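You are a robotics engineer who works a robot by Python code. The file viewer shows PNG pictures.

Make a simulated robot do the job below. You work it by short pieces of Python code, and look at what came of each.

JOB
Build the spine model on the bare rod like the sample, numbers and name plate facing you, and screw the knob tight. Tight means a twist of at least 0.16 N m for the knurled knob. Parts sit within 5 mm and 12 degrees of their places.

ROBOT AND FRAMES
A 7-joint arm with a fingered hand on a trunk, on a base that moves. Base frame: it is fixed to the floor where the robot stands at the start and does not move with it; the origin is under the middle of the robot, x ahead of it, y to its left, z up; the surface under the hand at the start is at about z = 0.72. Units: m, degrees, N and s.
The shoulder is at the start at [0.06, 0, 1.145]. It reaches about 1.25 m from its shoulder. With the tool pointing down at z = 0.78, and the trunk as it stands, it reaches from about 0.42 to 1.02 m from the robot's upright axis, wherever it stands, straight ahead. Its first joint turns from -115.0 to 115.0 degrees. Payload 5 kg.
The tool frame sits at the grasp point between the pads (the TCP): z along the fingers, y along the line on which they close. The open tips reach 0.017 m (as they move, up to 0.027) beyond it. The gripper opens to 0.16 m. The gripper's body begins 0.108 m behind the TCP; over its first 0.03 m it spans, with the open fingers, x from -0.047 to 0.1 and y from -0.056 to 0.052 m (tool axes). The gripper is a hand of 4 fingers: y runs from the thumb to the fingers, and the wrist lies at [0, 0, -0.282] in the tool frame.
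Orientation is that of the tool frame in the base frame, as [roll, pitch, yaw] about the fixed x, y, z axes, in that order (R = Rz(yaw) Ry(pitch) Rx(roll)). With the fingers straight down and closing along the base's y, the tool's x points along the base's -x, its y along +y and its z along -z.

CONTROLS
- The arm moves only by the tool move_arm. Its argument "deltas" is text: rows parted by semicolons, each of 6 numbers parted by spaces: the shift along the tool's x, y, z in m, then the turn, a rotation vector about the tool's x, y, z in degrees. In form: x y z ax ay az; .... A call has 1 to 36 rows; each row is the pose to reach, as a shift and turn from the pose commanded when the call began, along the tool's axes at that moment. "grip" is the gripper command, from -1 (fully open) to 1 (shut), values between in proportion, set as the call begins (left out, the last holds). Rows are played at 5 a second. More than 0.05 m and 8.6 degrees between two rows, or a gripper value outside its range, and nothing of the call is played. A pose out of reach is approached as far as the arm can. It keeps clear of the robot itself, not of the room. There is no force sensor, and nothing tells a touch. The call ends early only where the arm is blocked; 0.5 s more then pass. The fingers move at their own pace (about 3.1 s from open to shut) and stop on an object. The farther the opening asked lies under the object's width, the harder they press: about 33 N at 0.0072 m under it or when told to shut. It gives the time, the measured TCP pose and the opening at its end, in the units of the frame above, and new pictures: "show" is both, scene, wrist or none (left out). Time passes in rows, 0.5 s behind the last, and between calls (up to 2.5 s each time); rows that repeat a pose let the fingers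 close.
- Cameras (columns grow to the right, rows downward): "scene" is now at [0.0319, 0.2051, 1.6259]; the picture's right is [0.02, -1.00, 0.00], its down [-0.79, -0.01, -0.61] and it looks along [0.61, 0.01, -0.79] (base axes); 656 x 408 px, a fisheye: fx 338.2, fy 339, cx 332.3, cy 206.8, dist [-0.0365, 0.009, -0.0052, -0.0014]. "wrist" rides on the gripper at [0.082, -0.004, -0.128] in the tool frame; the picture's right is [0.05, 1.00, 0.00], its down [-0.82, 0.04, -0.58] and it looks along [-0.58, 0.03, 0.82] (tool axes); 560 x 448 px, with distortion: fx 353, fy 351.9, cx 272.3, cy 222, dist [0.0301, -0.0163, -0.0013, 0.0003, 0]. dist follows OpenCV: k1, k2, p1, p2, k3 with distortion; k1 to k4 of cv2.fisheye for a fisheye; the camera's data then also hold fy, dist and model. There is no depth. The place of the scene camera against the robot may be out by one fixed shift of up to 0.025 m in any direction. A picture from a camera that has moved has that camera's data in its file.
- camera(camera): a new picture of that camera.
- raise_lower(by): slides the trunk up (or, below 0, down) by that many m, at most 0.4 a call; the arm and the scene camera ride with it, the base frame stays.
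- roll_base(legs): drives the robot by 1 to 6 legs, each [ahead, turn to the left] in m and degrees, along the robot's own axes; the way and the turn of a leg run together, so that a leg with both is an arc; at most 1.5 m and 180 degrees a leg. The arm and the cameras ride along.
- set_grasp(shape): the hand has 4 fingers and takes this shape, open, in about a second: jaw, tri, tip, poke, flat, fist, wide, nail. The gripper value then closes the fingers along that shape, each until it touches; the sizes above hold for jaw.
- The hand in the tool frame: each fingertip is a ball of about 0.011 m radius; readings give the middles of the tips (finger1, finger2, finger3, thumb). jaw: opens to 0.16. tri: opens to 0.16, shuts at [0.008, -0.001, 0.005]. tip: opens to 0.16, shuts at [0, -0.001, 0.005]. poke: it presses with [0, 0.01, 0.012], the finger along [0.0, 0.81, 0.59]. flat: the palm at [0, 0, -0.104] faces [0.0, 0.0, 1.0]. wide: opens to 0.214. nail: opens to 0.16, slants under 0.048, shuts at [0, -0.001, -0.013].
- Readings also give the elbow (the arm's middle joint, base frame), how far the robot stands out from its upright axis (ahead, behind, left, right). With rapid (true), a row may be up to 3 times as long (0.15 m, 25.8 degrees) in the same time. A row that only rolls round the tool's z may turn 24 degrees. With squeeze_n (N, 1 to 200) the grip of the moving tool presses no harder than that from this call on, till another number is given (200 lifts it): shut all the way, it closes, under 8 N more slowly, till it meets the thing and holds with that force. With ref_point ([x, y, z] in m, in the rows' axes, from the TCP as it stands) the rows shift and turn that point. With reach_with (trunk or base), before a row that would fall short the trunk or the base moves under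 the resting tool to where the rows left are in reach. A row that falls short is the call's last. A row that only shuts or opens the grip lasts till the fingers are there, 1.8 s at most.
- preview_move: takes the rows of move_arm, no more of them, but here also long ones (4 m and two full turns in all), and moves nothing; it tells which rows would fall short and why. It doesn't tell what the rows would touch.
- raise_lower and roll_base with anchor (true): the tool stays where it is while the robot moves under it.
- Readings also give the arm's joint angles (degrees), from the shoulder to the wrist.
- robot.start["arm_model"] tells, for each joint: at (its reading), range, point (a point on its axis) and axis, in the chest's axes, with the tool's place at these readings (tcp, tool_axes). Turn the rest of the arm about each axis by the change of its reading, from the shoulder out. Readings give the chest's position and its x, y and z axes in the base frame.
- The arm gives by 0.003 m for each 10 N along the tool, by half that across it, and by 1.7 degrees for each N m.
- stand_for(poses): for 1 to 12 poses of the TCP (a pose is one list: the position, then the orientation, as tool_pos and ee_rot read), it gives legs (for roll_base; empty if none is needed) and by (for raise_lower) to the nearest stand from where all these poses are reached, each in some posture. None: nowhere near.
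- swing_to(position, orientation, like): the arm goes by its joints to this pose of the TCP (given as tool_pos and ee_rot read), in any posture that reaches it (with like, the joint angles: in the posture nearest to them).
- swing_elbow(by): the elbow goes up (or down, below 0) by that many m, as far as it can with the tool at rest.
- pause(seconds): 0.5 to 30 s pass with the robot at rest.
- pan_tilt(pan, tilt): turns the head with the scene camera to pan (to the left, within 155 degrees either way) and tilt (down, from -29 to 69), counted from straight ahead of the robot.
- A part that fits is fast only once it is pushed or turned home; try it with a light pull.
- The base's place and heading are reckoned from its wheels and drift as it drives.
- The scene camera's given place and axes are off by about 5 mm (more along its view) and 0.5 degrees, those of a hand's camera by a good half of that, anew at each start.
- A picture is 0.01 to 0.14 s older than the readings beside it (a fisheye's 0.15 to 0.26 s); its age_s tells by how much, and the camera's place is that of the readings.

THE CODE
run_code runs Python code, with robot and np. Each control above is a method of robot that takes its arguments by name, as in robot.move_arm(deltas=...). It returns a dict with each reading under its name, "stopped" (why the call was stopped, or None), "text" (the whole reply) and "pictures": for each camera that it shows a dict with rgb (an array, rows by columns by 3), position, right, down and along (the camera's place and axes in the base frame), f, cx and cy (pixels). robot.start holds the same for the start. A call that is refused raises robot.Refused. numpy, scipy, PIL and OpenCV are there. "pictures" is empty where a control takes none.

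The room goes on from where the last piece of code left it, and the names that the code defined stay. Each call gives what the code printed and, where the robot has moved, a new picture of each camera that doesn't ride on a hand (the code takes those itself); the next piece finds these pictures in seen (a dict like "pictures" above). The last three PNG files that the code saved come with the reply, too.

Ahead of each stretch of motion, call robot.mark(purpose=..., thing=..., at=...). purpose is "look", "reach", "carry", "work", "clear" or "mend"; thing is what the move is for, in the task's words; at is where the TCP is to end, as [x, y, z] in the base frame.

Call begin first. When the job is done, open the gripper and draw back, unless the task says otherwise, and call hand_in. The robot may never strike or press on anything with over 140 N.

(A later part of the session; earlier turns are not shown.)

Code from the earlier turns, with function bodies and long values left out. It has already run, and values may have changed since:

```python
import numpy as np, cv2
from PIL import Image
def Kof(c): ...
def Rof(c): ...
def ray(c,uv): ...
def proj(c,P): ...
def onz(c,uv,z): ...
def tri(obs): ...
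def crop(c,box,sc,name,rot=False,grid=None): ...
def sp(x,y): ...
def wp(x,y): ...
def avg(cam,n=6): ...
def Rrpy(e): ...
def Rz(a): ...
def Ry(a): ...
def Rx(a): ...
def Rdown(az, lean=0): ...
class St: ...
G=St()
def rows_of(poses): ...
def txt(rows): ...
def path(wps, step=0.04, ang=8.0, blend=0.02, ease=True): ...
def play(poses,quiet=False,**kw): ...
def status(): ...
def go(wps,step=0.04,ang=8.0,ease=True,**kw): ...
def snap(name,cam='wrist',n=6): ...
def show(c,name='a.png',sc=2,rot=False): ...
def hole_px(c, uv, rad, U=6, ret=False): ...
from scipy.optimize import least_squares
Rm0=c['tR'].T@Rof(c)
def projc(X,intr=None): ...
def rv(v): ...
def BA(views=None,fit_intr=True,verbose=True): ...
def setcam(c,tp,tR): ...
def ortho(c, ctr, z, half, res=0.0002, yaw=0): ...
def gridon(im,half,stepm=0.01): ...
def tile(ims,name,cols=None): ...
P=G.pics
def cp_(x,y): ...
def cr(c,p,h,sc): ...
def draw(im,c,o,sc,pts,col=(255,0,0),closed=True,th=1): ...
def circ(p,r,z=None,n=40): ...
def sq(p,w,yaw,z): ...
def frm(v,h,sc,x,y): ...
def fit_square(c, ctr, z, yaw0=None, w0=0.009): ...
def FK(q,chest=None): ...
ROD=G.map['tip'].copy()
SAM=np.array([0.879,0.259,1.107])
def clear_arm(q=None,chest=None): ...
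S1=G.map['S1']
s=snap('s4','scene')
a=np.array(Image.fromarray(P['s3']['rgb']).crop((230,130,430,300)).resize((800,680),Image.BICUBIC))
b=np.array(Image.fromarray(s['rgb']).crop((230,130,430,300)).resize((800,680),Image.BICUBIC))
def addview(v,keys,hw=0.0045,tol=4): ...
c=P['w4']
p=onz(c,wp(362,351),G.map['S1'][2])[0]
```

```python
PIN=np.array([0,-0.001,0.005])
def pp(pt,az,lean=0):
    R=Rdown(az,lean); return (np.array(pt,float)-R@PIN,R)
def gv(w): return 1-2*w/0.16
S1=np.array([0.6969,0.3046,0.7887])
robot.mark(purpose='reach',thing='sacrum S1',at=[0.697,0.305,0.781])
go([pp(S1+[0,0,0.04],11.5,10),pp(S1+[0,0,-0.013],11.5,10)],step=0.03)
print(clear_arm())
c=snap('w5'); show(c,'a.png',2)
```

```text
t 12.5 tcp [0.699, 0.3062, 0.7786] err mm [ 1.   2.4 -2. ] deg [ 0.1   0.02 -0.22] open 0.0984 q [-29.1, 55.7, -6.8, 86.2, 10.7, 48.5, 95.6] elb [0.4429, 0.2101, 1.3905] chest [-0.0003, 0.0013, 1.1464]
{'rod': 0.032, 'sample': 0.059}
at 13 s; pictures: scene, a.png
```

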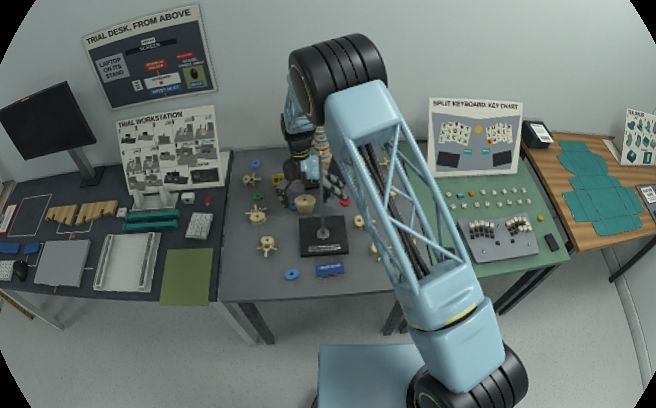

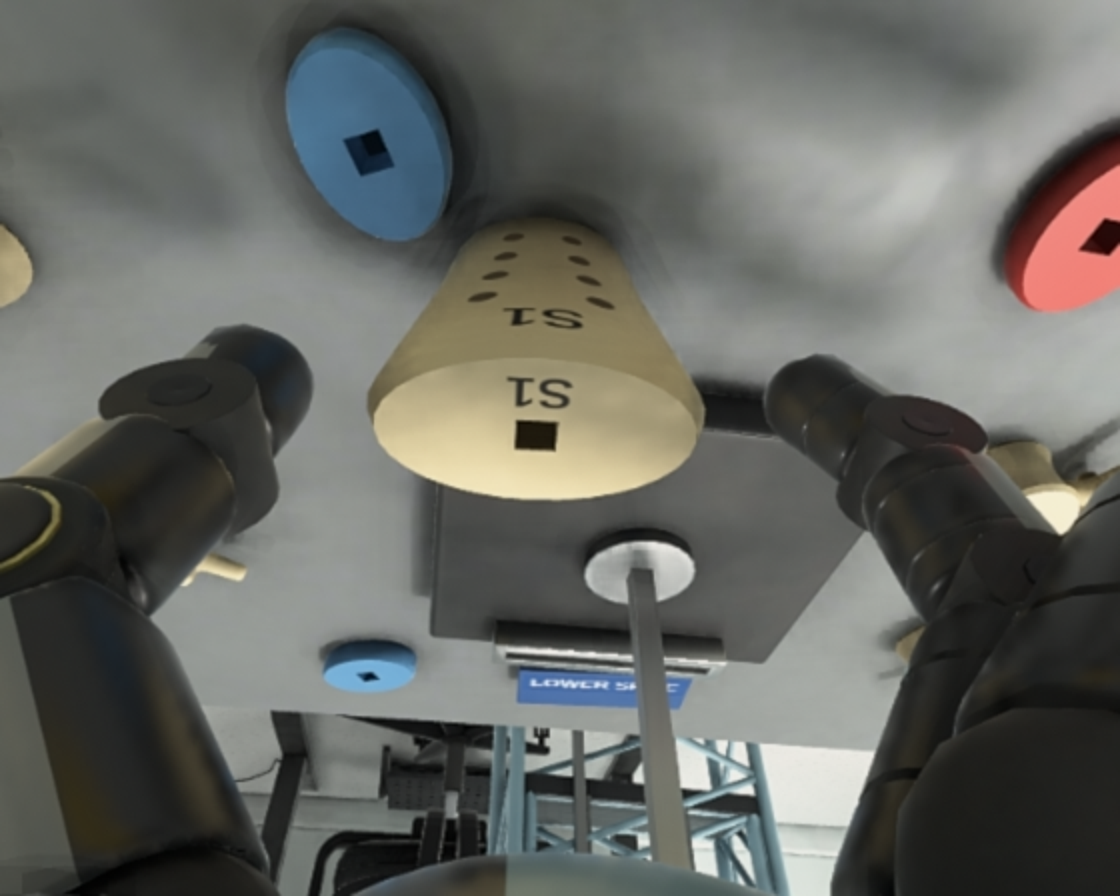

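```python
G.map['S1b']=S1.copy(); G.obs['w4']['S1b']=proj(P['w4'],fit_square(P['w4'],S1,S1[2],11)[0])[0]
addview('w5',['bM','bN','S1b'],tol=8); G.man['w5']={'collar':np.array(wp(640,570))}
for k in('bM','S1b'):
    G.obs['w5'][k]=proj(P['w5'],fit_square(P['w5'],onz(P['w5'],G.obs['w5'][k],G.map[k][2])[0],G.map[k][2])[0])[0]
BA(); print(G.map['S1b'],G.map['bM'],G.map['tip'])
def ballover(c,name='a.png',sc=2,rad=0.011):
    im=np.array(Image.fromarray(c['rgb']).resize((560*sc,448*sc),Image.BICUBIC))
    for t in (c['tips'][1],c['tips'][3]):
        X=(np.array(t)-G.tm)@G.Rm; d=X/np.linalg.norm(X); a=np.cross(d,[0,1,0]); a/=np.linalg.norm(a); b=np.cross(d,a); th=np.linspace(0,2*np.pi,50)[:,None]
        uv=(projc(X+rad*(np.cos(th)*a+np.sin(th)*b))+.5)*sc-.5
        cv2.polylines(im,[np.round(uv*16).astype(np.int32)],True,(255,0,0),1,cv2.LINE_AA,4)
    Image.fromarray(im).save(name)
ballover(P['w5'])
c=P['w5']; print('S1 in tool',c['eR'].T@(G.map['S1b']-c['ep']), 'pinch world',c['ep']+c['eR']@PIN)
```

```text
mount [ 0.081  -0.0046 -0.1282] [-0.1693  0.0349 -0.0817] intr [352.8954 352.1233 271.8698 221.4648] sd mm [0.9793 0.7501 2.7239] rms 0.20681601527340768
w0 [-1.2  0.   0.3] [-0.01  0.02  0.03]
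w1 [ 1.   0.2 -0.2] [ 0.03 -0.07  0.08]
w2 [-0.1 -0.3 -0.2] [-0.07 -0.01  0.05]
w3 [ 0.8 -0.2  0.2] [-0.01 -0.1  -0.07]
w4 [-0.8  0.7 -0.1] [ 0.02 -0.06 -0.04]
w5 [ 0.1 -0.3 -0. ] [ 0.01  0.06 -0.05]
res w1 tip [-0.9494  0.6402]
res w2 collar [0.7782 0.4808]
[0.6964 0.305  0.7882] [0.7203 0.3511 0.7321] [0.5973 0.243  1.1024]
S1 in tool [-0.0027 -0.0018 -0.0073] pinch world [0.697  0.3043 0.7757]
at 13 s; pictures: a.png
```

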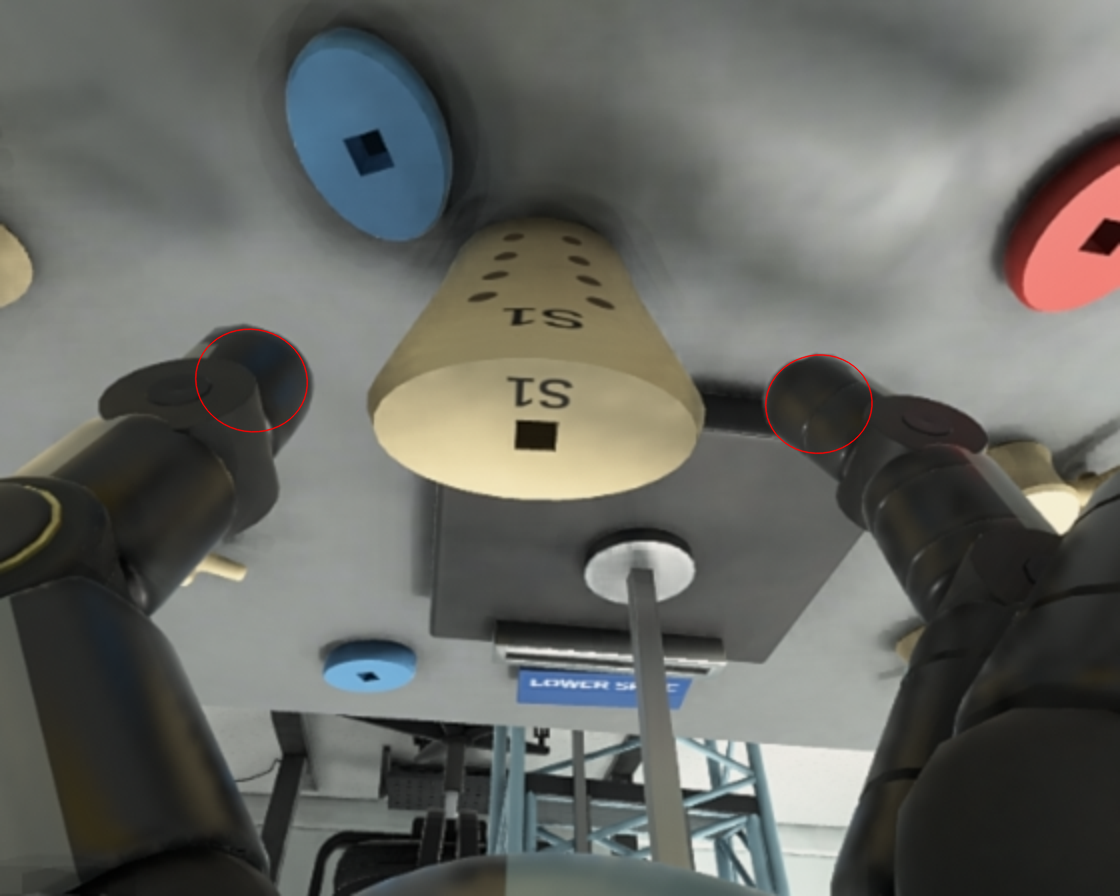

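```python
PIN=np.array([0,0,0.005])
def grip(g,**kw):
    r=robot.move_arm(deltas='0 0 0 0 0 0',grip=g,**kw); G.last=r; print('t',r['time'],'open',r['opening'],r['fingertips'][1],r['fingertips'][3],r['stopped']); return r
grip(1,squeeze_n=10)
c=snap('w6'); ballover(c)
print(G.last['text'])
```

```text
t 15.0 open 0.0613 [0.0001, 0.0386, 0.0057] [-0.0002, -0.0459, 0.0042] None
time: 15.0
tool_pos: [0.699, 0.3063, 0.7788]
ee_rot: [-179.9, 9.9, 11.3]
opening: 0.0613
shape: tip
fingertips: [[0.0301, 0.1133, -0.0058], [0.0001, 0.0386, 0.0057], [-0.0302, 0.1132, -0.0052], [-0.0002, -0.0459, 0.0042]]
joint angles: [-29.1, 55.7, -6.8, 86.3, 10.7, 48.4, 95.6]
elbow: [0.4429, 0.2101, 1.3905]
joints allow a turn about the tool's z of: [110.0, -320.0]
trunk travel left (down, up): [-0.5, 0.49]
robot x, y, heading: [-0.0027, -0.0005, 0.3]
stands out: [0.828, 0.31, 0.399, 0.35]
chest position: [-0.0003, 0.0012, 1.1464]
chest axes: [[1.0, 0.0, -0.0001], [0.0, 1.0, -0.0003], [0.0001, 0.0003, 1.0]]
head pan, tilt: [1.1, 52.6]
at 15 s; pictures: scene, a.png
```

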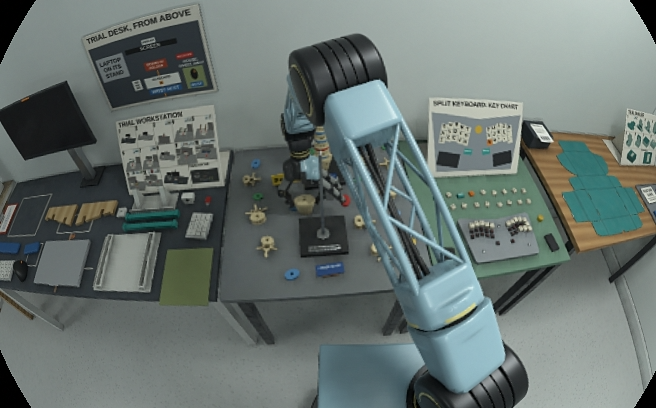

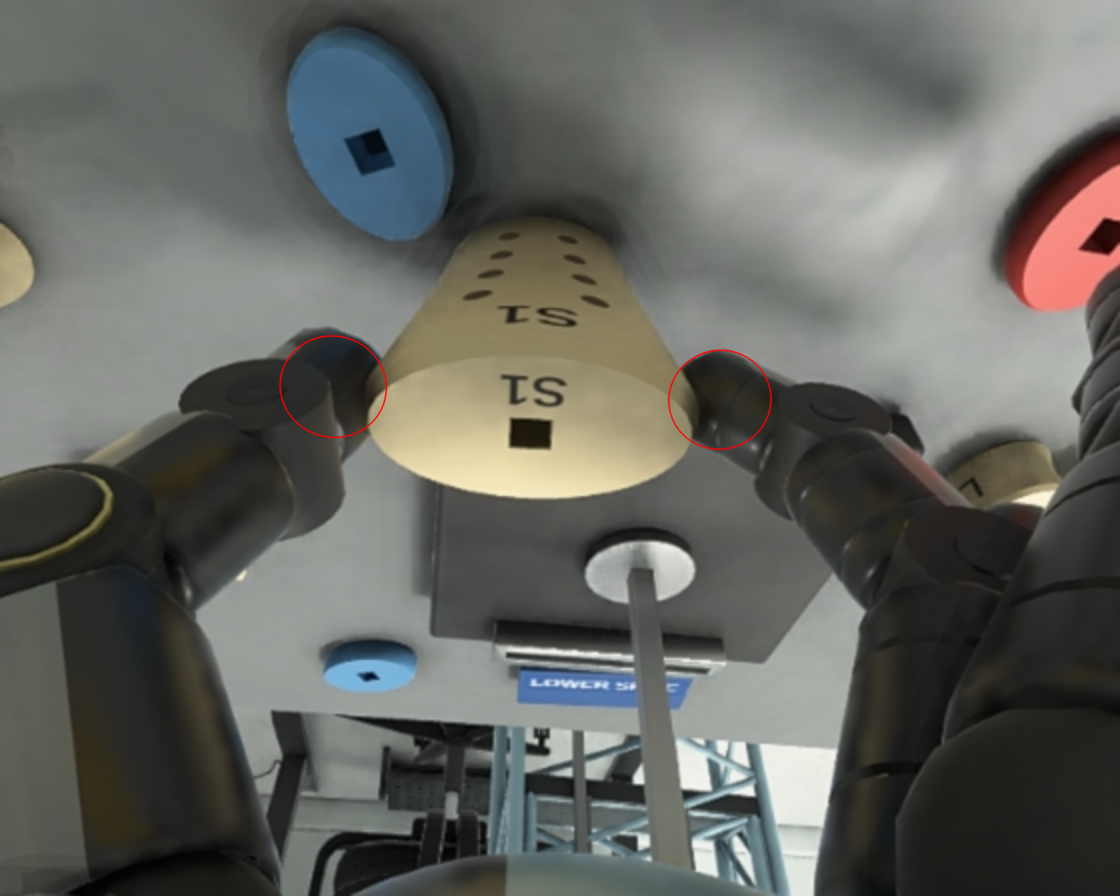

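```python
ROD=G.map['tip'].copy(); RAZ=186.4
robot.mark(purpose='carry',thing='sacrum S1',at=[0.597,0.243,0.82])
go([pp([0.697,0.3046,0.80],11.5,10)],step=0.015,quiet=True) if False else None
go([pp([0.697,0.3046,1.13],11.5,10),pp([0.685,0.297,1.19],35,10),pp([0.64,0.27,1.198],110,10),pp([ROD[0],ROD[1],1.198],RAZ,10)],step=0.04)
c=snap('w7'); ballover(c)
```

```text
t 22.1 tcp [0.597, 0.2434, 1.2033] err mm [0.5 0.5 0.4] deg [ 0.11 -0.09 -0.18] open 0.0611 q [-11.2, 7.6, 16.1, 107.4, -6.6, 56.0, -66.0] elb [0.1628, 0.0324, 1.6351] chest [-0.0007, -0.0003, 1.1437]
at 22 s; pictures: scene, a.png
```

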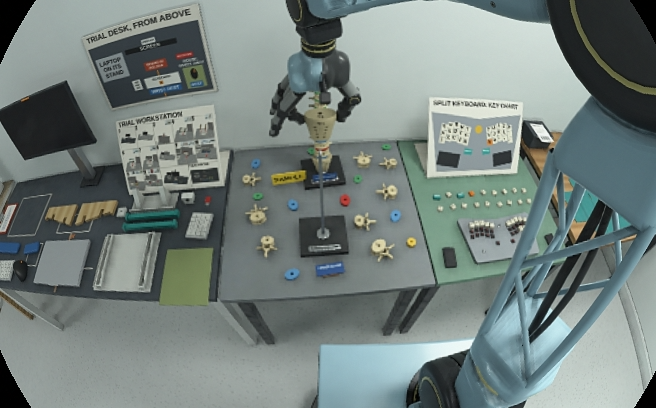

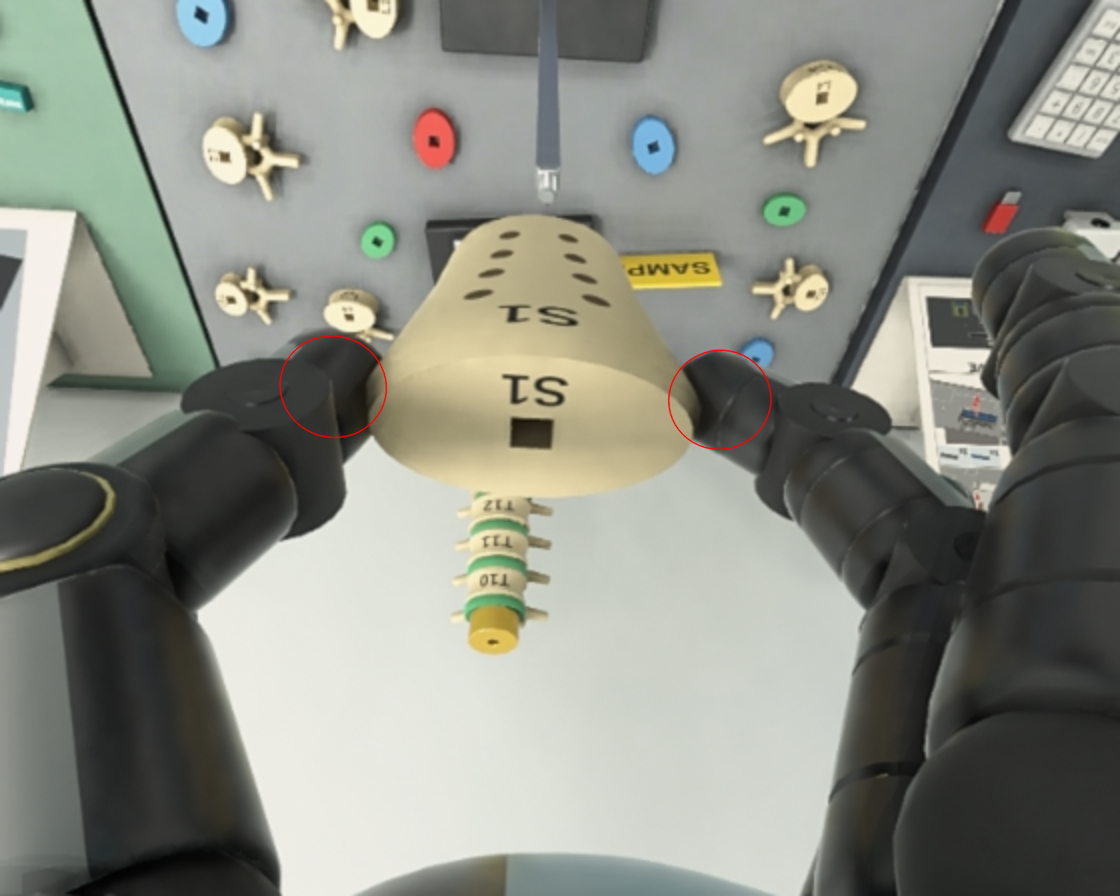

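```python
addview('w7',['bM','red','bR','L2','gM','L4','L3'],tol=5)
c=P['w7']
for k,xy in {'gL':(784,211),'T11':(812,290),'sknob':(493,642)}.items():
    u=hole_px(c,wp(*xy),2.3); print(k,u,wp(*xy)); G.obs['w7'][k]=u
im,o=cr(c,ROD-[0,0,0.008],25,16)
draw(im,c,o,16,circ(ROD,0.00175)); draw(im,c,o,16,sq(ROD,0.008,6.4,ROD[2]-0.0138),(0,0,255)); print(o)
tile([im],'a.png')
def track(c0,c1,uv,h=10):
    a=cv2.cvtColor(c0['rgb'],cv2.COLOR_RGB2GRAY).astype(np.float32); b=cv2.cvtColor(c1['rgb'],cv2.COLOR_RGB2GRAY).astype(np.float32)
    x,y=int(uv[0]),int(uv[1]); T=a[y-h:y+h+1,x-h:x+h+1]; m=8
    r=cv2.matchTemplate(b[y-h-m:y+h+m+1,x-h-m:x+h+m+1],T,cv2.TM_CCOEFF_NORMED); j,i=np.unravel_index(r.argmax(),r.shape)
    def pk(a,b,c): return 0.5*(a-c)/(a-2*b+c)
    return np.array([i-m+pk(*r[j,i-1:i+2]),j-m+pk(*r[j-1:j+2,i])]),r.max()
for n,uv,h in(('hole',(268,217),14),('label',(271,159),10),('dotsL',(254,125),8),('dotsR',(287,125),8)):
    print(n,track(P['w5'],P['w6'],uv,h),track(P['w5'],P['w7'],uv,h))
```

```text
skip bR [101.2922   4.8218] None
gL [391.7622 105.2427] (391.75, 105.25)
T11 [405.0133 146.6624] (405.75, 144.75)
sknob [245.8991 320.5248] (246.25, 320.75)
(248, 65)
hole (array([-2.7572, -0.9153]), np.float32(0.9941869)) (array([-2.3045, -1.119 ]), np.float32(0.97278446))
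label (array([-2.7403, -0.9877]), np.float32(0.9880154)) (array([-2.0087, -1.1702]), np.float32(0.9551461))
dotsL (array([-1.7865, -0.6266]), np.float32(0.9661622)) (array([-1.9533, -0.9728]), np.float32(0.91089225))
dotsR (array([-2.5526, -0.8164]), np.float32(0.9528381)) (array([-1.8365, -1.0233]), np.float32(0.8264785))
at 22 s; pictures: a.png
```

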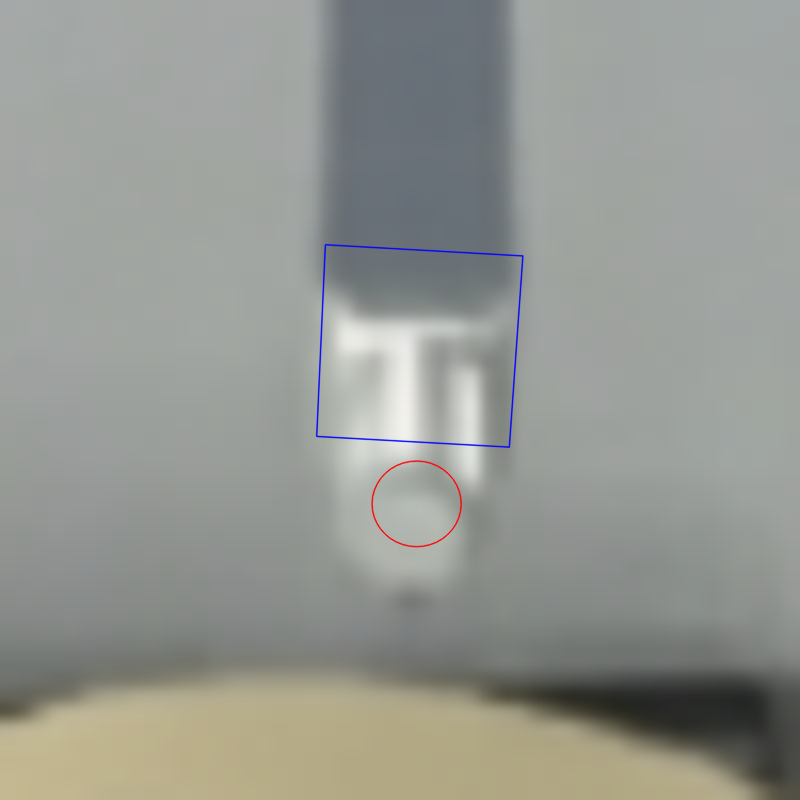

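```python
def px(o,sc,x,y): return np.array([o[0]+(x+.5)/sc-.5,o[1]+(y+.5)/sc-.5])
G.man['w7']={'tip':px(o,16,412,540),'rNR':px(o,16,320,280),'rNL':px(o,16,518,290)}
G.obs['w7'].pop('T11')
BA(); c=P['w7']
for k in('tip','rNR','rNL','rFR','collar','S1b','bM','sknob'): print(k,G.map[k])
print(c['raw'][0],c['position'],c['cp']+c['cR']@G.tm)
c5=P['w5']; top=G.map['S1b']; bot=np.array([top[0],top[1],0.721])
def shift(p,d):  # point in w5 -> tool frame, moved by d px at the same depth
    X=(p-c5['position'])@Rof(c5); X=X+np.array([d[0],d[1],0])*X[2]/353; return G.tm+G.Rm@X
tt,tb=shift(top,(-2.3,-1.1)),shift(bot,(-1.9,-1.0))
print('top',c['ep']+c['eR']@tt,'bottom',c['ep']+c['eR']@tb)
p,y,w=fit_square(c,c['ep']+c['eR']@tt,(c['ep']+c['eR']@tt)[2],6); print(p,y,w)
```

```text
mount [ 0.0813 -0.0042 -0.1297] [-0.1714 -0.0906  0.1298] intr [353.0806 352.2681 271.7876 221.493 ] sd mm [0.8454 0.6921 2.5619] rms 0.19191666297716967
w0 [-0.8  0.   0.4] [-0.06  0.    0.06]
w1 [ 1.4  0.2 -0.3] [-0.02 -0.08  0.1 ]
w2 [-0.1 -0.5 -0.2] [-0.09  0.01  0.06]
w3 [ 0.8 -0.1  0.1] [-0.   -0.11 -0.06]
w4 [-0.7  0.6 -0. ] [ 0.01 -0.07 -0.04]
w5 [ 0.1 -0.3  0. ] [ 0.01  0.07 -0.04]
w7 [-0.5  0.  -0. ] [ 0.15  0.06 -0.07]
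res w1 tip [-0.8615  0.6946]
res w2 collar [0.7737 0.5027]
tip [0.5976 0.2434 1.1038]
rNR [0.594  0.2393 1.0902]
rNL [0.593  0.2471 1.0903]
rFR [0.6019 0.2403 1.09  ]
collar [0.5991 0.2433 0.7478]
S1b [0.6969 0.3049 0.7896]
bM [0.721  0.3509 0.7336]
sknob [0.8734 0.2561 1.107 ]
[0.4959 0.2269 1.3144] [0.4946 0.2272 1.3166] [0.495  0.2273 1.3166]
top [0.5969 0.2404 1.2115] bottom [0.5967 0.2405 1.1429]
[0.5969 0.2404 1.2115] 5.61695827858185 8.844573117355838
at 22 s; pictures: none, as the robot has not moved
```

```python
tm0=np.array([0.081,-0.0046,-0.1282])
p1=G.p+[0.0009,0.0029,0]; R1=Rz(0.6)@G.R
go([(p1+[0,0,-0.025],R1)],step=0.02,quiet=True) if False else None
poses=[(G.p+(p1-G.p)*f+[0,0,-dz],Rz(0.6*f)@G.R) for f,dz in((0.5,0.008),(0.9,0.02),(1,0.03),(1,0.036),(1,0.04),(1,0.044))]
play(poses)
c=snap('w8'); ballover(c)
for n,uv,h in(('hole',(266,216),14),('label',(269,158),10),('dotsL',(252,124),8),('dotsR',(285,124),8)):
    print(n,track(P['w7'],c,uv,h))
```

```text
t 23.8 tcp [0.5975, 0.2456, 1.1583] err mm [ 0.1 -0.2 -0.6] deg [ 0.09  0.11 -0.38] open 0.0611 q [-11.6, 9.8, 16.1, 110.7, -7.8, 50.7, -65.0] elb [0.1793, 0.036, 1.6268] chest [-0.0007, -0.0003, 1.1437]
hole (array([-0.0137,  0.0394]), np.float32(0.9992934))
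label (array([0.0489, 0.0122]), np.float32(0.999444))
dotsL (array([-0.0047,  0.0294]), np.float32(0.99959123))
dotsR (array([-0.0036, -0.0028]), np.float32(0.99958503))
at 24 s; pictures: scene, a.png
```

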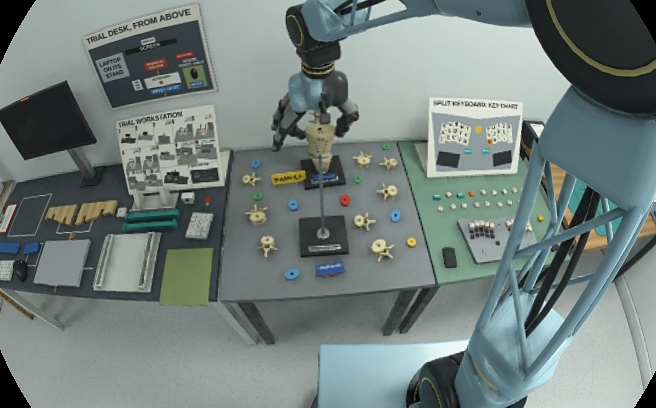

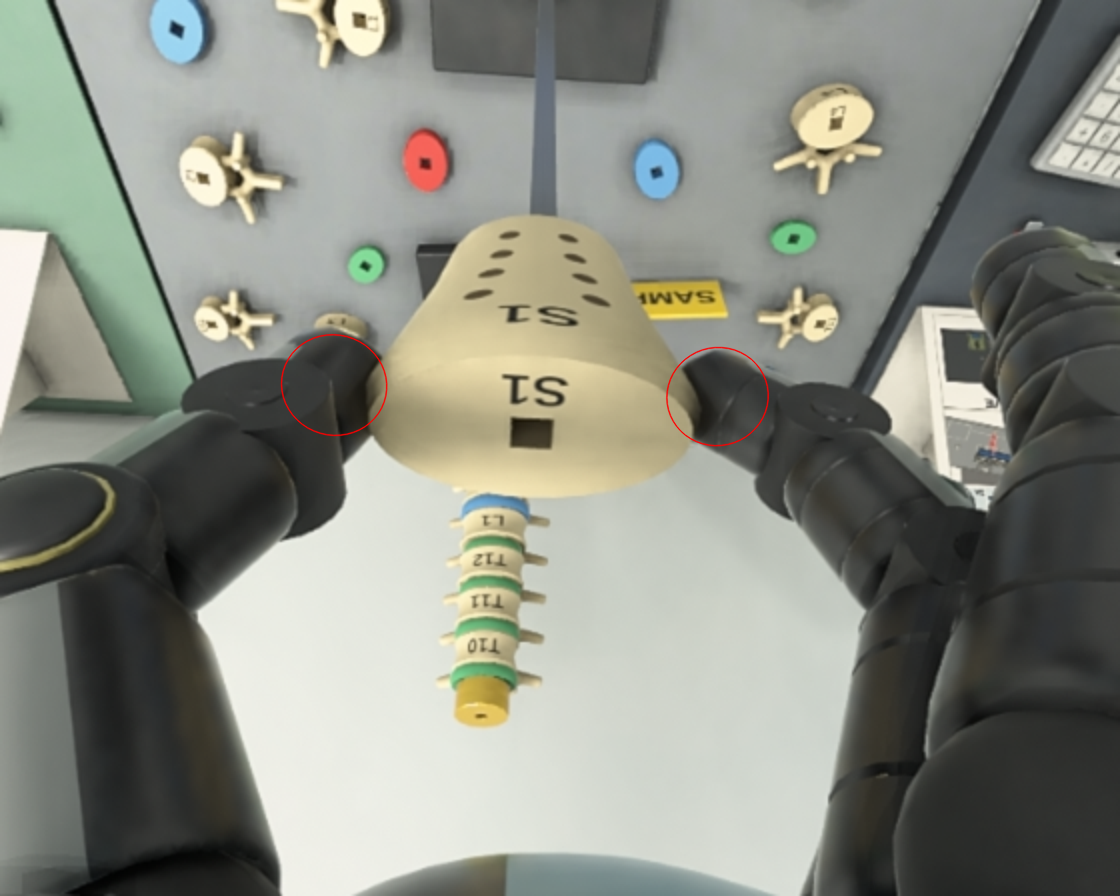

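```python
def dz(list_,**kw): return play([(G.p+[0,0,-d],G.R) for d in list_],**kw)
dz([0.004,0.009,0.014,0.018])
c=snap('w9')
for n,uv,h in(('hole',(266,216),14),('label',(269,158),10),('dotsL',(252,124),8),('dotsR',(285,124),8)):
    print(n,track(P['w7'],c,uv,h))
```

```text
t 25.0 tcp [0.5986, 0.2458, 1.1396] err mm [ 1.2  0.  -1.3] deg [ 0.18  0.12 -0.37] open 0.0608 q [-11.8, 10.8, 16.0, 111.9, -8.4, 48.6, -64.4] elb [0.1906, 0.0388, 1.6262] chest [-0.0005, -0.0001, 1.1437]
hole (array([0.1715, 0.0969]), np.float32(0.99633867))
label (array([0.2518, 0.0575]), np.float32(0.9914596))
dotsL (array([ 0.1593, -0.0611]), np.float32(0.9923262))
dotsR (array([ 0.4862, -0.1822]), np.float32(0.97966))
at 25 s; pictures: scene
```

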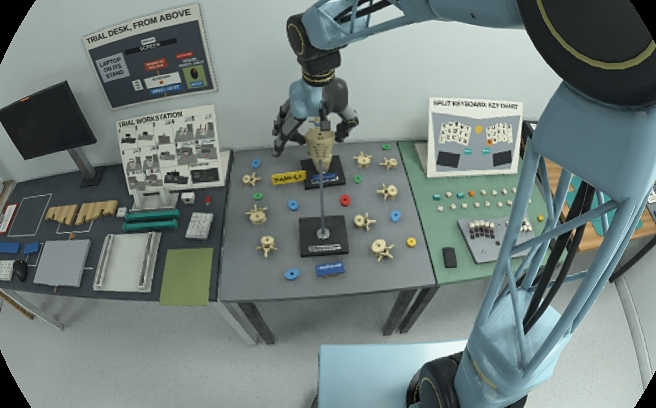

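```python
pin=G.p+G.R@PIN; az=RAZ+0.6; print(pin)
PX=pin[:2].copy()
def at(z,lean): return pp([PX[0],PX[1],z],az,lean)
print(robot.preview_move(deltas=txt(rows_of([at(1.05,10),at(1.005,36),at(0.9,36),at(0.80,36)])))['text'])
go([at(1.06,10),at(1.01,36)],step=0.025,ang=6,squeeze_n=4)
c=snap('w10'); ballover(c)
s=snap('s10','scene'); crop(s,(250,60,410,290),5,'b.png')
```

```text
[0.5982 0.2459 1.136 ]
every row is in reach
fingertips at the last pose, as now bent (base frame): [[0.563, 0.339, 0.782], [0.595, 0.285, 0.799], [0.611, 0.345, 0.817], [0.604, 0.202, 0.8]]
t 27.8 tcp [0.5962, 0.2472, 1.0141] err mm [0.9 1.7 0.1] deg [-0.08 -0.01  0.24] open 0.0603 q [-44.2, 14.9, -14.1, 135.4, -106.1, 11.0, 37.6] elb [0.1863, 0.109, 1.6151] chest [0.0007, 0.0007, 1.1457]
at 28 s; pictures: scene, a.png, b.png
```

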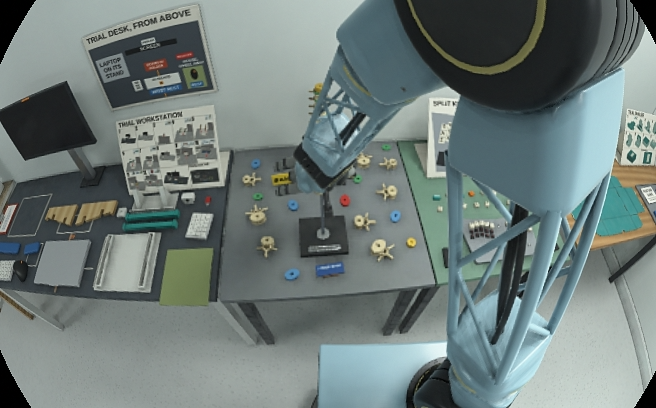

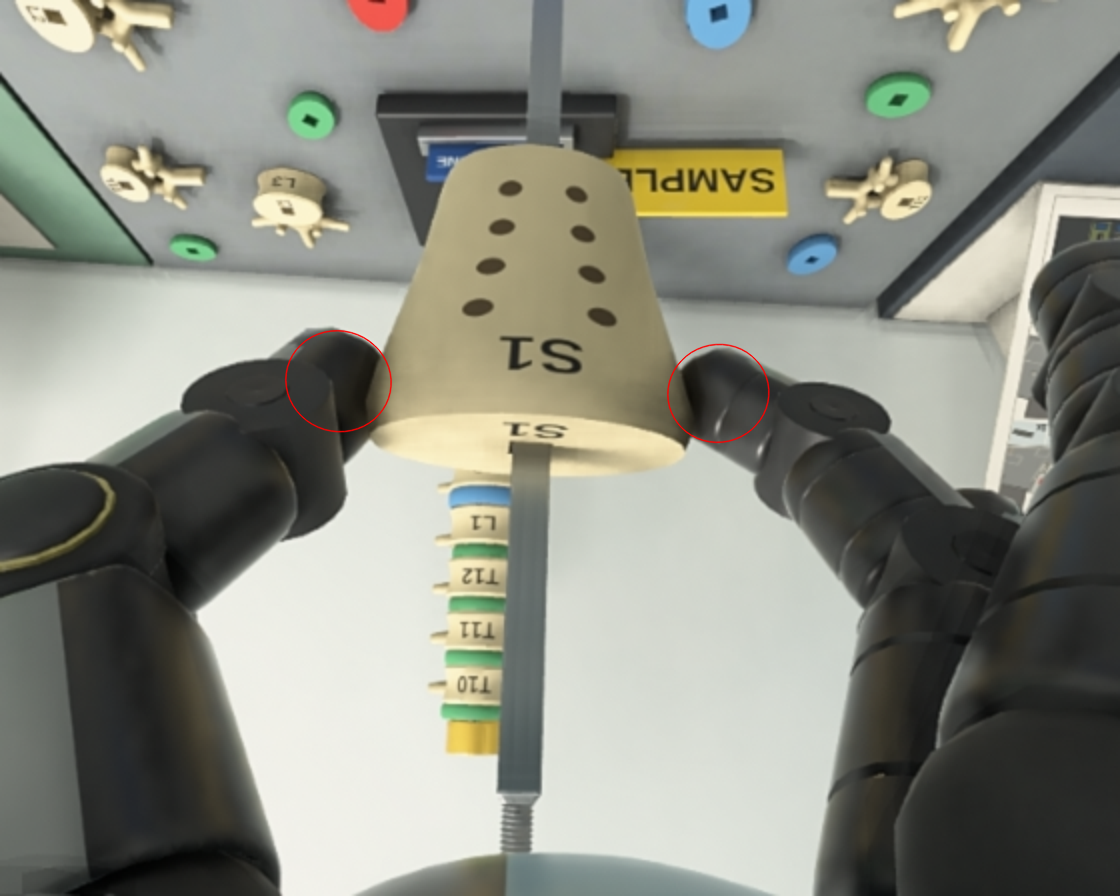

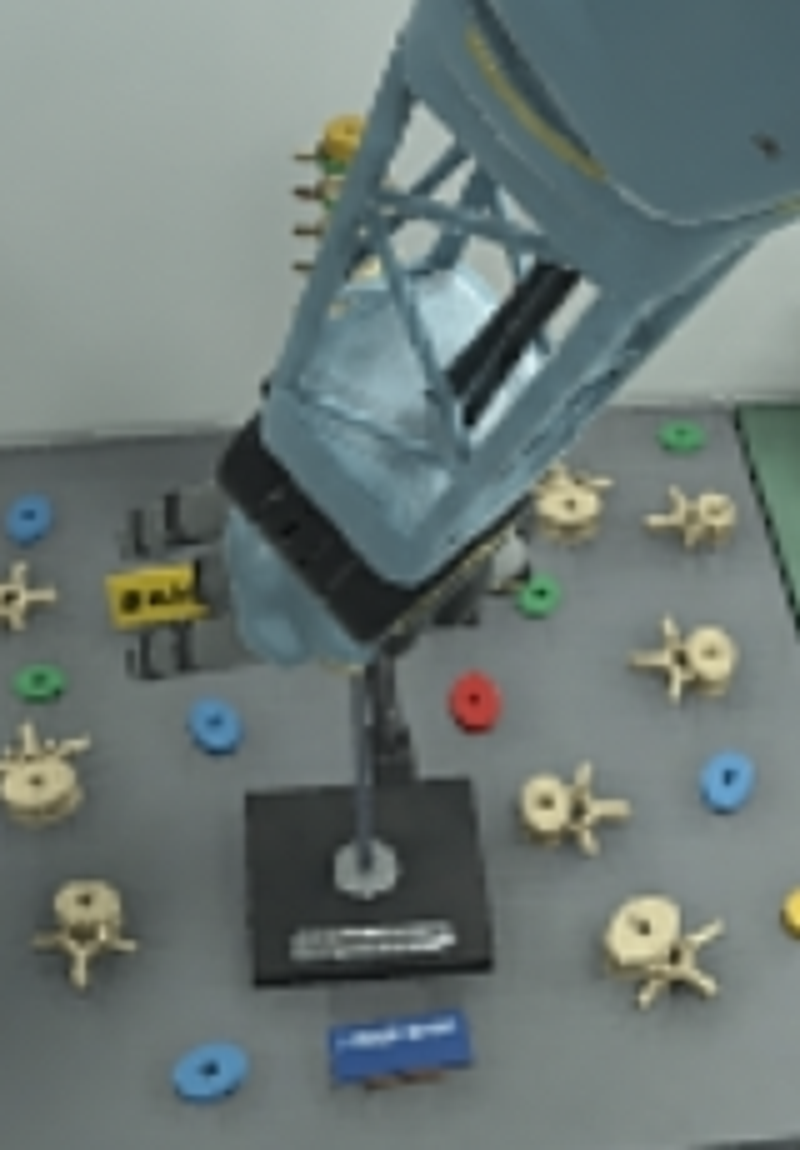

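```python
import inspect
def BA(views=None,fit_intr=True,verbose=True):
    views=views or list(G.obs)
    O=[(v,k,u,0.25) for v in views for k,u in G.obs.get(v,{}).items()]+[(v,k,u,0.7) for v in views for k,u in G.man.get(v,{}).items()]
    cnt={}
    for v,k,u,s in O: cnt.setdefault(k,[]).append((G.pics[v],u))
    ks=[k for k in cnt if len(cnt[k])>=2]; O=[o for o in O if o[1] in ks]
    x0=np.r_[np.zeros(10),np.zeros(6*len(views)),np.concatenate([G.map[k] if k in G.map else tri(cnt[k])[0] for k in ks])]
    vi=np.array([views.index(o[0]) for o in O]); ki=np.array([ks.index(o[1]) for o in O]); U=np.array([o[2] for o in O]); Sg=np.array([o[3] for o in O])
    I0=np.array([353,351.9,272.3,222.])
    CP=np.array([G.pics[v]['cp'] for v in views]); CR=np.array([G.pics[v]['cR'] for v in views])
    def unpack(x):
        tm=tm0+x[:3]; Rm=Rm0@rv(x[3:6]); intr=I0+x[6:10]; dv=x[10:10+6*len(views)].reshape(-1,6); L=x[10+6*len(views):].reshape(-1,3)
        return tm,Rm,intr,dv,L,CP+dv[:,:3],rv(dv[:,3:])@CR
    def res(x):
        tm,Rm,intr,dv,L,tp,tR=unpack(x); cp=tp+tR@tm; cR=tR@Rm
        X=np.einsum('nij,ni->nj',cR[vi],L[ki]-cp[vi])
        e=(projc(X,intr)-U)/Sg[:,None]
        return np.r_[e.ravel(),x[:3]/[0.001,0.001,0.0006],x[3:6]/0.006,x[6:10]/(1.0 if fit_intr else 0.01),(dv[:,:3]/0.0008).ravel(),(dv[:,3:]/0.002).ravel()]
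    sol=least_squares(res,x0,loss='soft_l1',f_scale=2.0,x_scale='jac')
    tm,Rm,intr,dv,L,tp,tR=unpack(sol.x); G.tm,G.Rm,G.intr=tm,Rm,intr
    for k,p in zip(ks,L): G.map[k]=p
    for i,v in enumerate(views): setcam(G.pics[v],tp[i],tR[i])
    e=res(sol.x)[:2*len(O)].reshape(-1,2)*Sg[:,None]
    print('mount',tm,np.degrees(sol.x[3:6]),'intr',intr,'rms',np.sqrt((e**2).mean()))
    if verbose:
        for i,v in enumerate(views): print(v,(dv[i,:3]*1000).round(1),np.degrees(dv[i,3:]).round(2))
    for o,ee in zip(O,e):
        if np.linalg.norm(ee)>1.0: print('res',o[0],o[1],ee)
for v in G.man: G.man[v].pop('collar',None)
addview('w8',['bM','red','bR','L2','gM','L4','L1','gL','sknob'],tol=5); BA(verbose=False)
print(G.map['tip'],G.map['bM'],G.map['gM'],G.map['gL'])
tile([gridon(ortho(P[v],(0.5975,0.2432),0.742,0.03,0.00015),0.03) for v in('w0','w2','w3','w4','w5')],'a.png',3)
```

```text
skip L1 [178.343    7.4317] None
mount [ 0.0812 -0.0042 -0.1283] [-0.1608 -0.1059  0.1269] intr [353.0785 352.0796 271.7473 221.6818] rms 0.15564951556798381
res w1 tip [-0.9296  0.6419]
[0.5978 0.2435 1.1027] [0.7211 0.3509 0.7324] [0.8456 0.1264 0.7298] [0.7584 0.4804 0.7291]
at 28 s; pictures: a.png
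```

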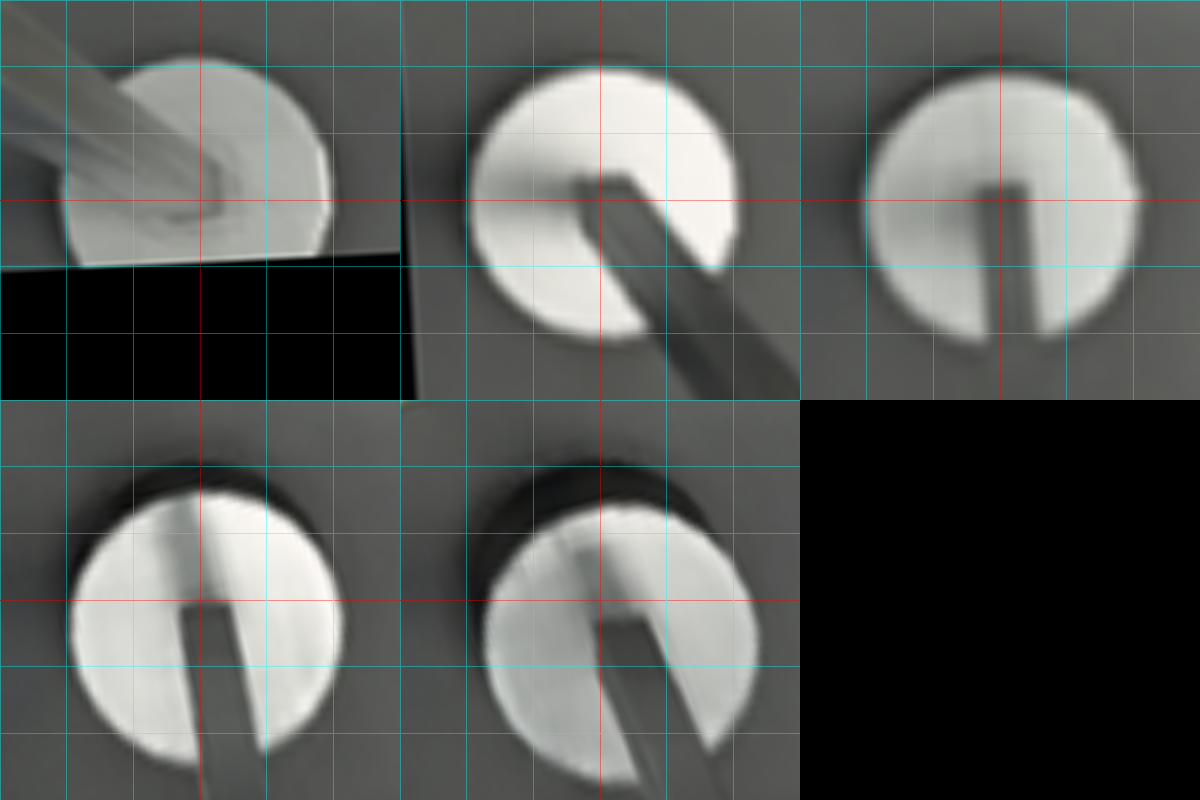

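```python
PX=PX+[0.0004,-0.0002]
poses=path([at(0.815,36)],step=0.035)+[at(0.807,36),at(0.8015,36)]
play(poses)
c=snap('w11'); ballover(c)
for n,uv,h in(('label',(271,178),12),('dotsL',(252,104),10),('dotsR',(290,108),10)):
    print(n,track(P['w10'],c,uv,h))
```

```text
t 30.3 tcp [0.5951, 0.2465, 0.8055] err mm [-0.6  1.2 -0. ] deg [-0.08 -0.01  0.24] open 0.0476 q [-23.8, 41.8, 8.3, 135.0, -148.2, 35.4, 78.7] elb [0.3896, 0.1529, 1.4893] chest [-0.0, 0.0012, 1.1437]
Traceback (most recent call last):
  File "code27", line 7, in <module>
    print(n,track(P['w10'],c,uv,h))
            ~~~~~^^^^^^^^^^^^^^^^^
  File "code21", line 14, in track
    return np.array([i-m+pk(*r[j,i-1:i+2]),j-m+pk(*r[j-1:j+2,i])]),r.max()
                                               ~~^^^^^^^^^^^^^^^
TypeError: track.<locals>.pk() missing 1 required positional argument: 'c'
at 30 s; pictures: scene, a.png
```

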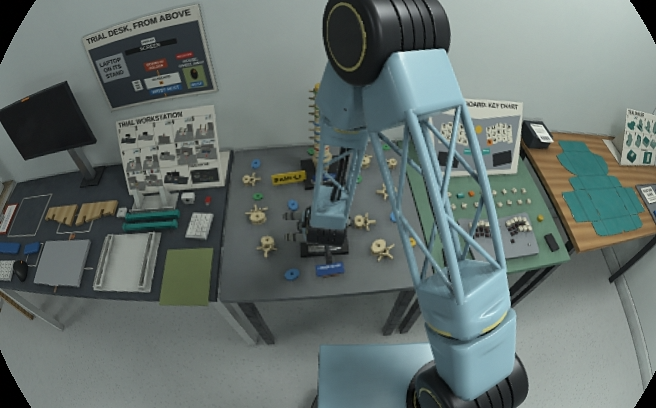

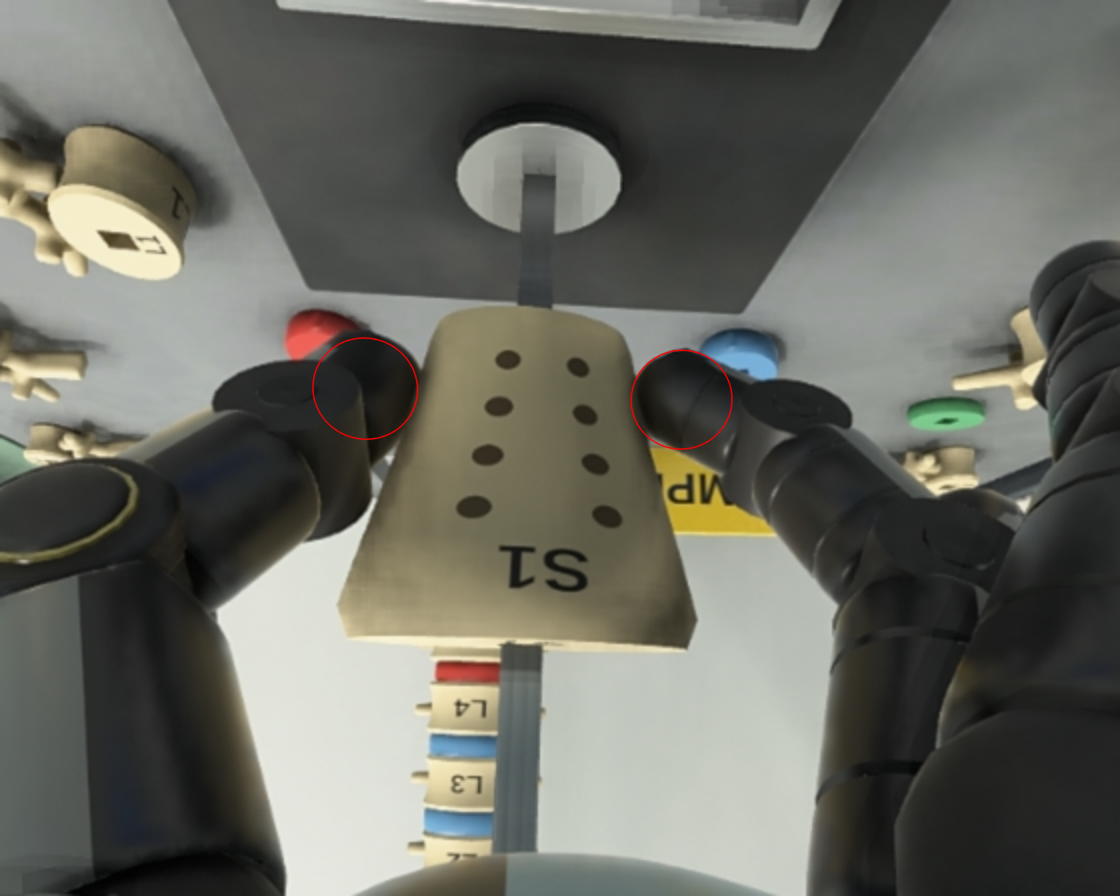

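```python
def track(c0,c1,uv,h=10,m=12):
    a=cv2.cvtColor(c0['rgb'],cv2.COLOR_RGB2GRAY).astype(np.float32); b=cv2.cvtColor(c1['rgb'],cv2.COLOR_RGB2GRAY).astype(np.float32)
    x,y=int(uv[0]),int(uv[1]); T=a[y-h:y+h+1,x-h:x+h+1]
    r=cv2.matchTemplate(b[y-h-m:y+h+m+1,x-h-m:x+h+m+1],T,cv2.TM_CCOEFF_NORMED); j,i=np.unravel_index(r.argmax(),r.shape)
    if min(i,j)==0 or max(i,j)==2*m: return np.array([i-m,j-m],float),round(float(r.max()),3)
    def pk(a,b,c): return 0.5*(a-c)/(a-2*b+c)
    return np.array([i-m+pk(*r[j,i-1:i+2]),j-m+pk(*r[j-1:j+2,i])]).round(2),round(float(r.max()),3)
G.map['bF']=onz(P['w1'],G.obs['w1']['bF'],0.7324)[0]; G.map['T11']=onz(P['w1'],G.obs['w1']['T11'],0.742)[0]; G.map['T12']=onz(P['w3'],G.obs['w3']['T12'],0.742)[0]
L=[('bN','w4'),('bM','w4'),('bR','w0'),('bF','w1'),('red','w4'),('gM','w0'),('gL','w8'),('gF','w0')]
tile([gridon(ortho(P[v],G.map[k],0.7324 if k[0]!='g' else 0.7295,0.03,0.0002),0.03) for k,v in L],'a.png',4)
G.map['T10']=onz(P['w0'],G.obs['w0']['T10'],0.741)[0]
L=[('L5','w2'),('L4','w8'),('L3','w2'),('L2','w0'),('L1','w0'),('T12','w3'),('T11','w8'),('T10','w0')]
tile([gridon(ortho(P[v],G.map[k],G.map[k][2],0.06,0.0003),0.06) for k,v in L],'b.png',4)
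for k in G.map: print(k,G.map[k])
```

```text
bR [0.682  0.0036 0.7326]
L1 [0.6513 0.1278 0.744 ]
red [0.7448 0.1735 0.7327]
S1 [0.7246 0.2572 0.7893]
bM [0.7211 0.3509 0.7324]
L4 [0.6593 0.4635 0.7476]
gM [0.8456 0.1264 0.7298]
L2 [0.7798 0.0084 0.746 ]
gF [1.02   0.0061 0.7306]
L3 [0.9215 0.1019 0.7471]
T10 [ 0.9243 -0.0098  0.741 ]
L5 [0.555  0.0704 0.7477]
knob [ 0.5763 -0.0384  0.7375]
cFR [0.6738 0.1772 0.7377]
sNR [0.8222 0.1702 0.7228]
sFR [0.9494 0.1977 0.7435]
sFL [0.9193 0.3398 0.7452]
tip [0.5978 0.2435 1.1027]
collar [0.5991 0.2433 0.7478]
cFL [0.6578 0.3231 0.7438]
cNR [0.5331 0.1608 0.7303]
rNR [0.5942 0.2393 1.089 ]
rNL [0.5932 0.2471 1.0891]
rFR [0.602  0.2403 1.0889]
bN [0.4618 0.3321 0.7328]
S1b [0.6969 0.3049 0.7884]
gL [0.7584 0.4804 0.7291]
sknob [0.8708 0.2559 1.1072]
bF [0.919  0.5148 0.7324]
T11 [0.8277 0.533  0.742 ]
T12 [0.5693 0.4186 0.742 ]
at 30 s; pictures: a.png, b.png
```

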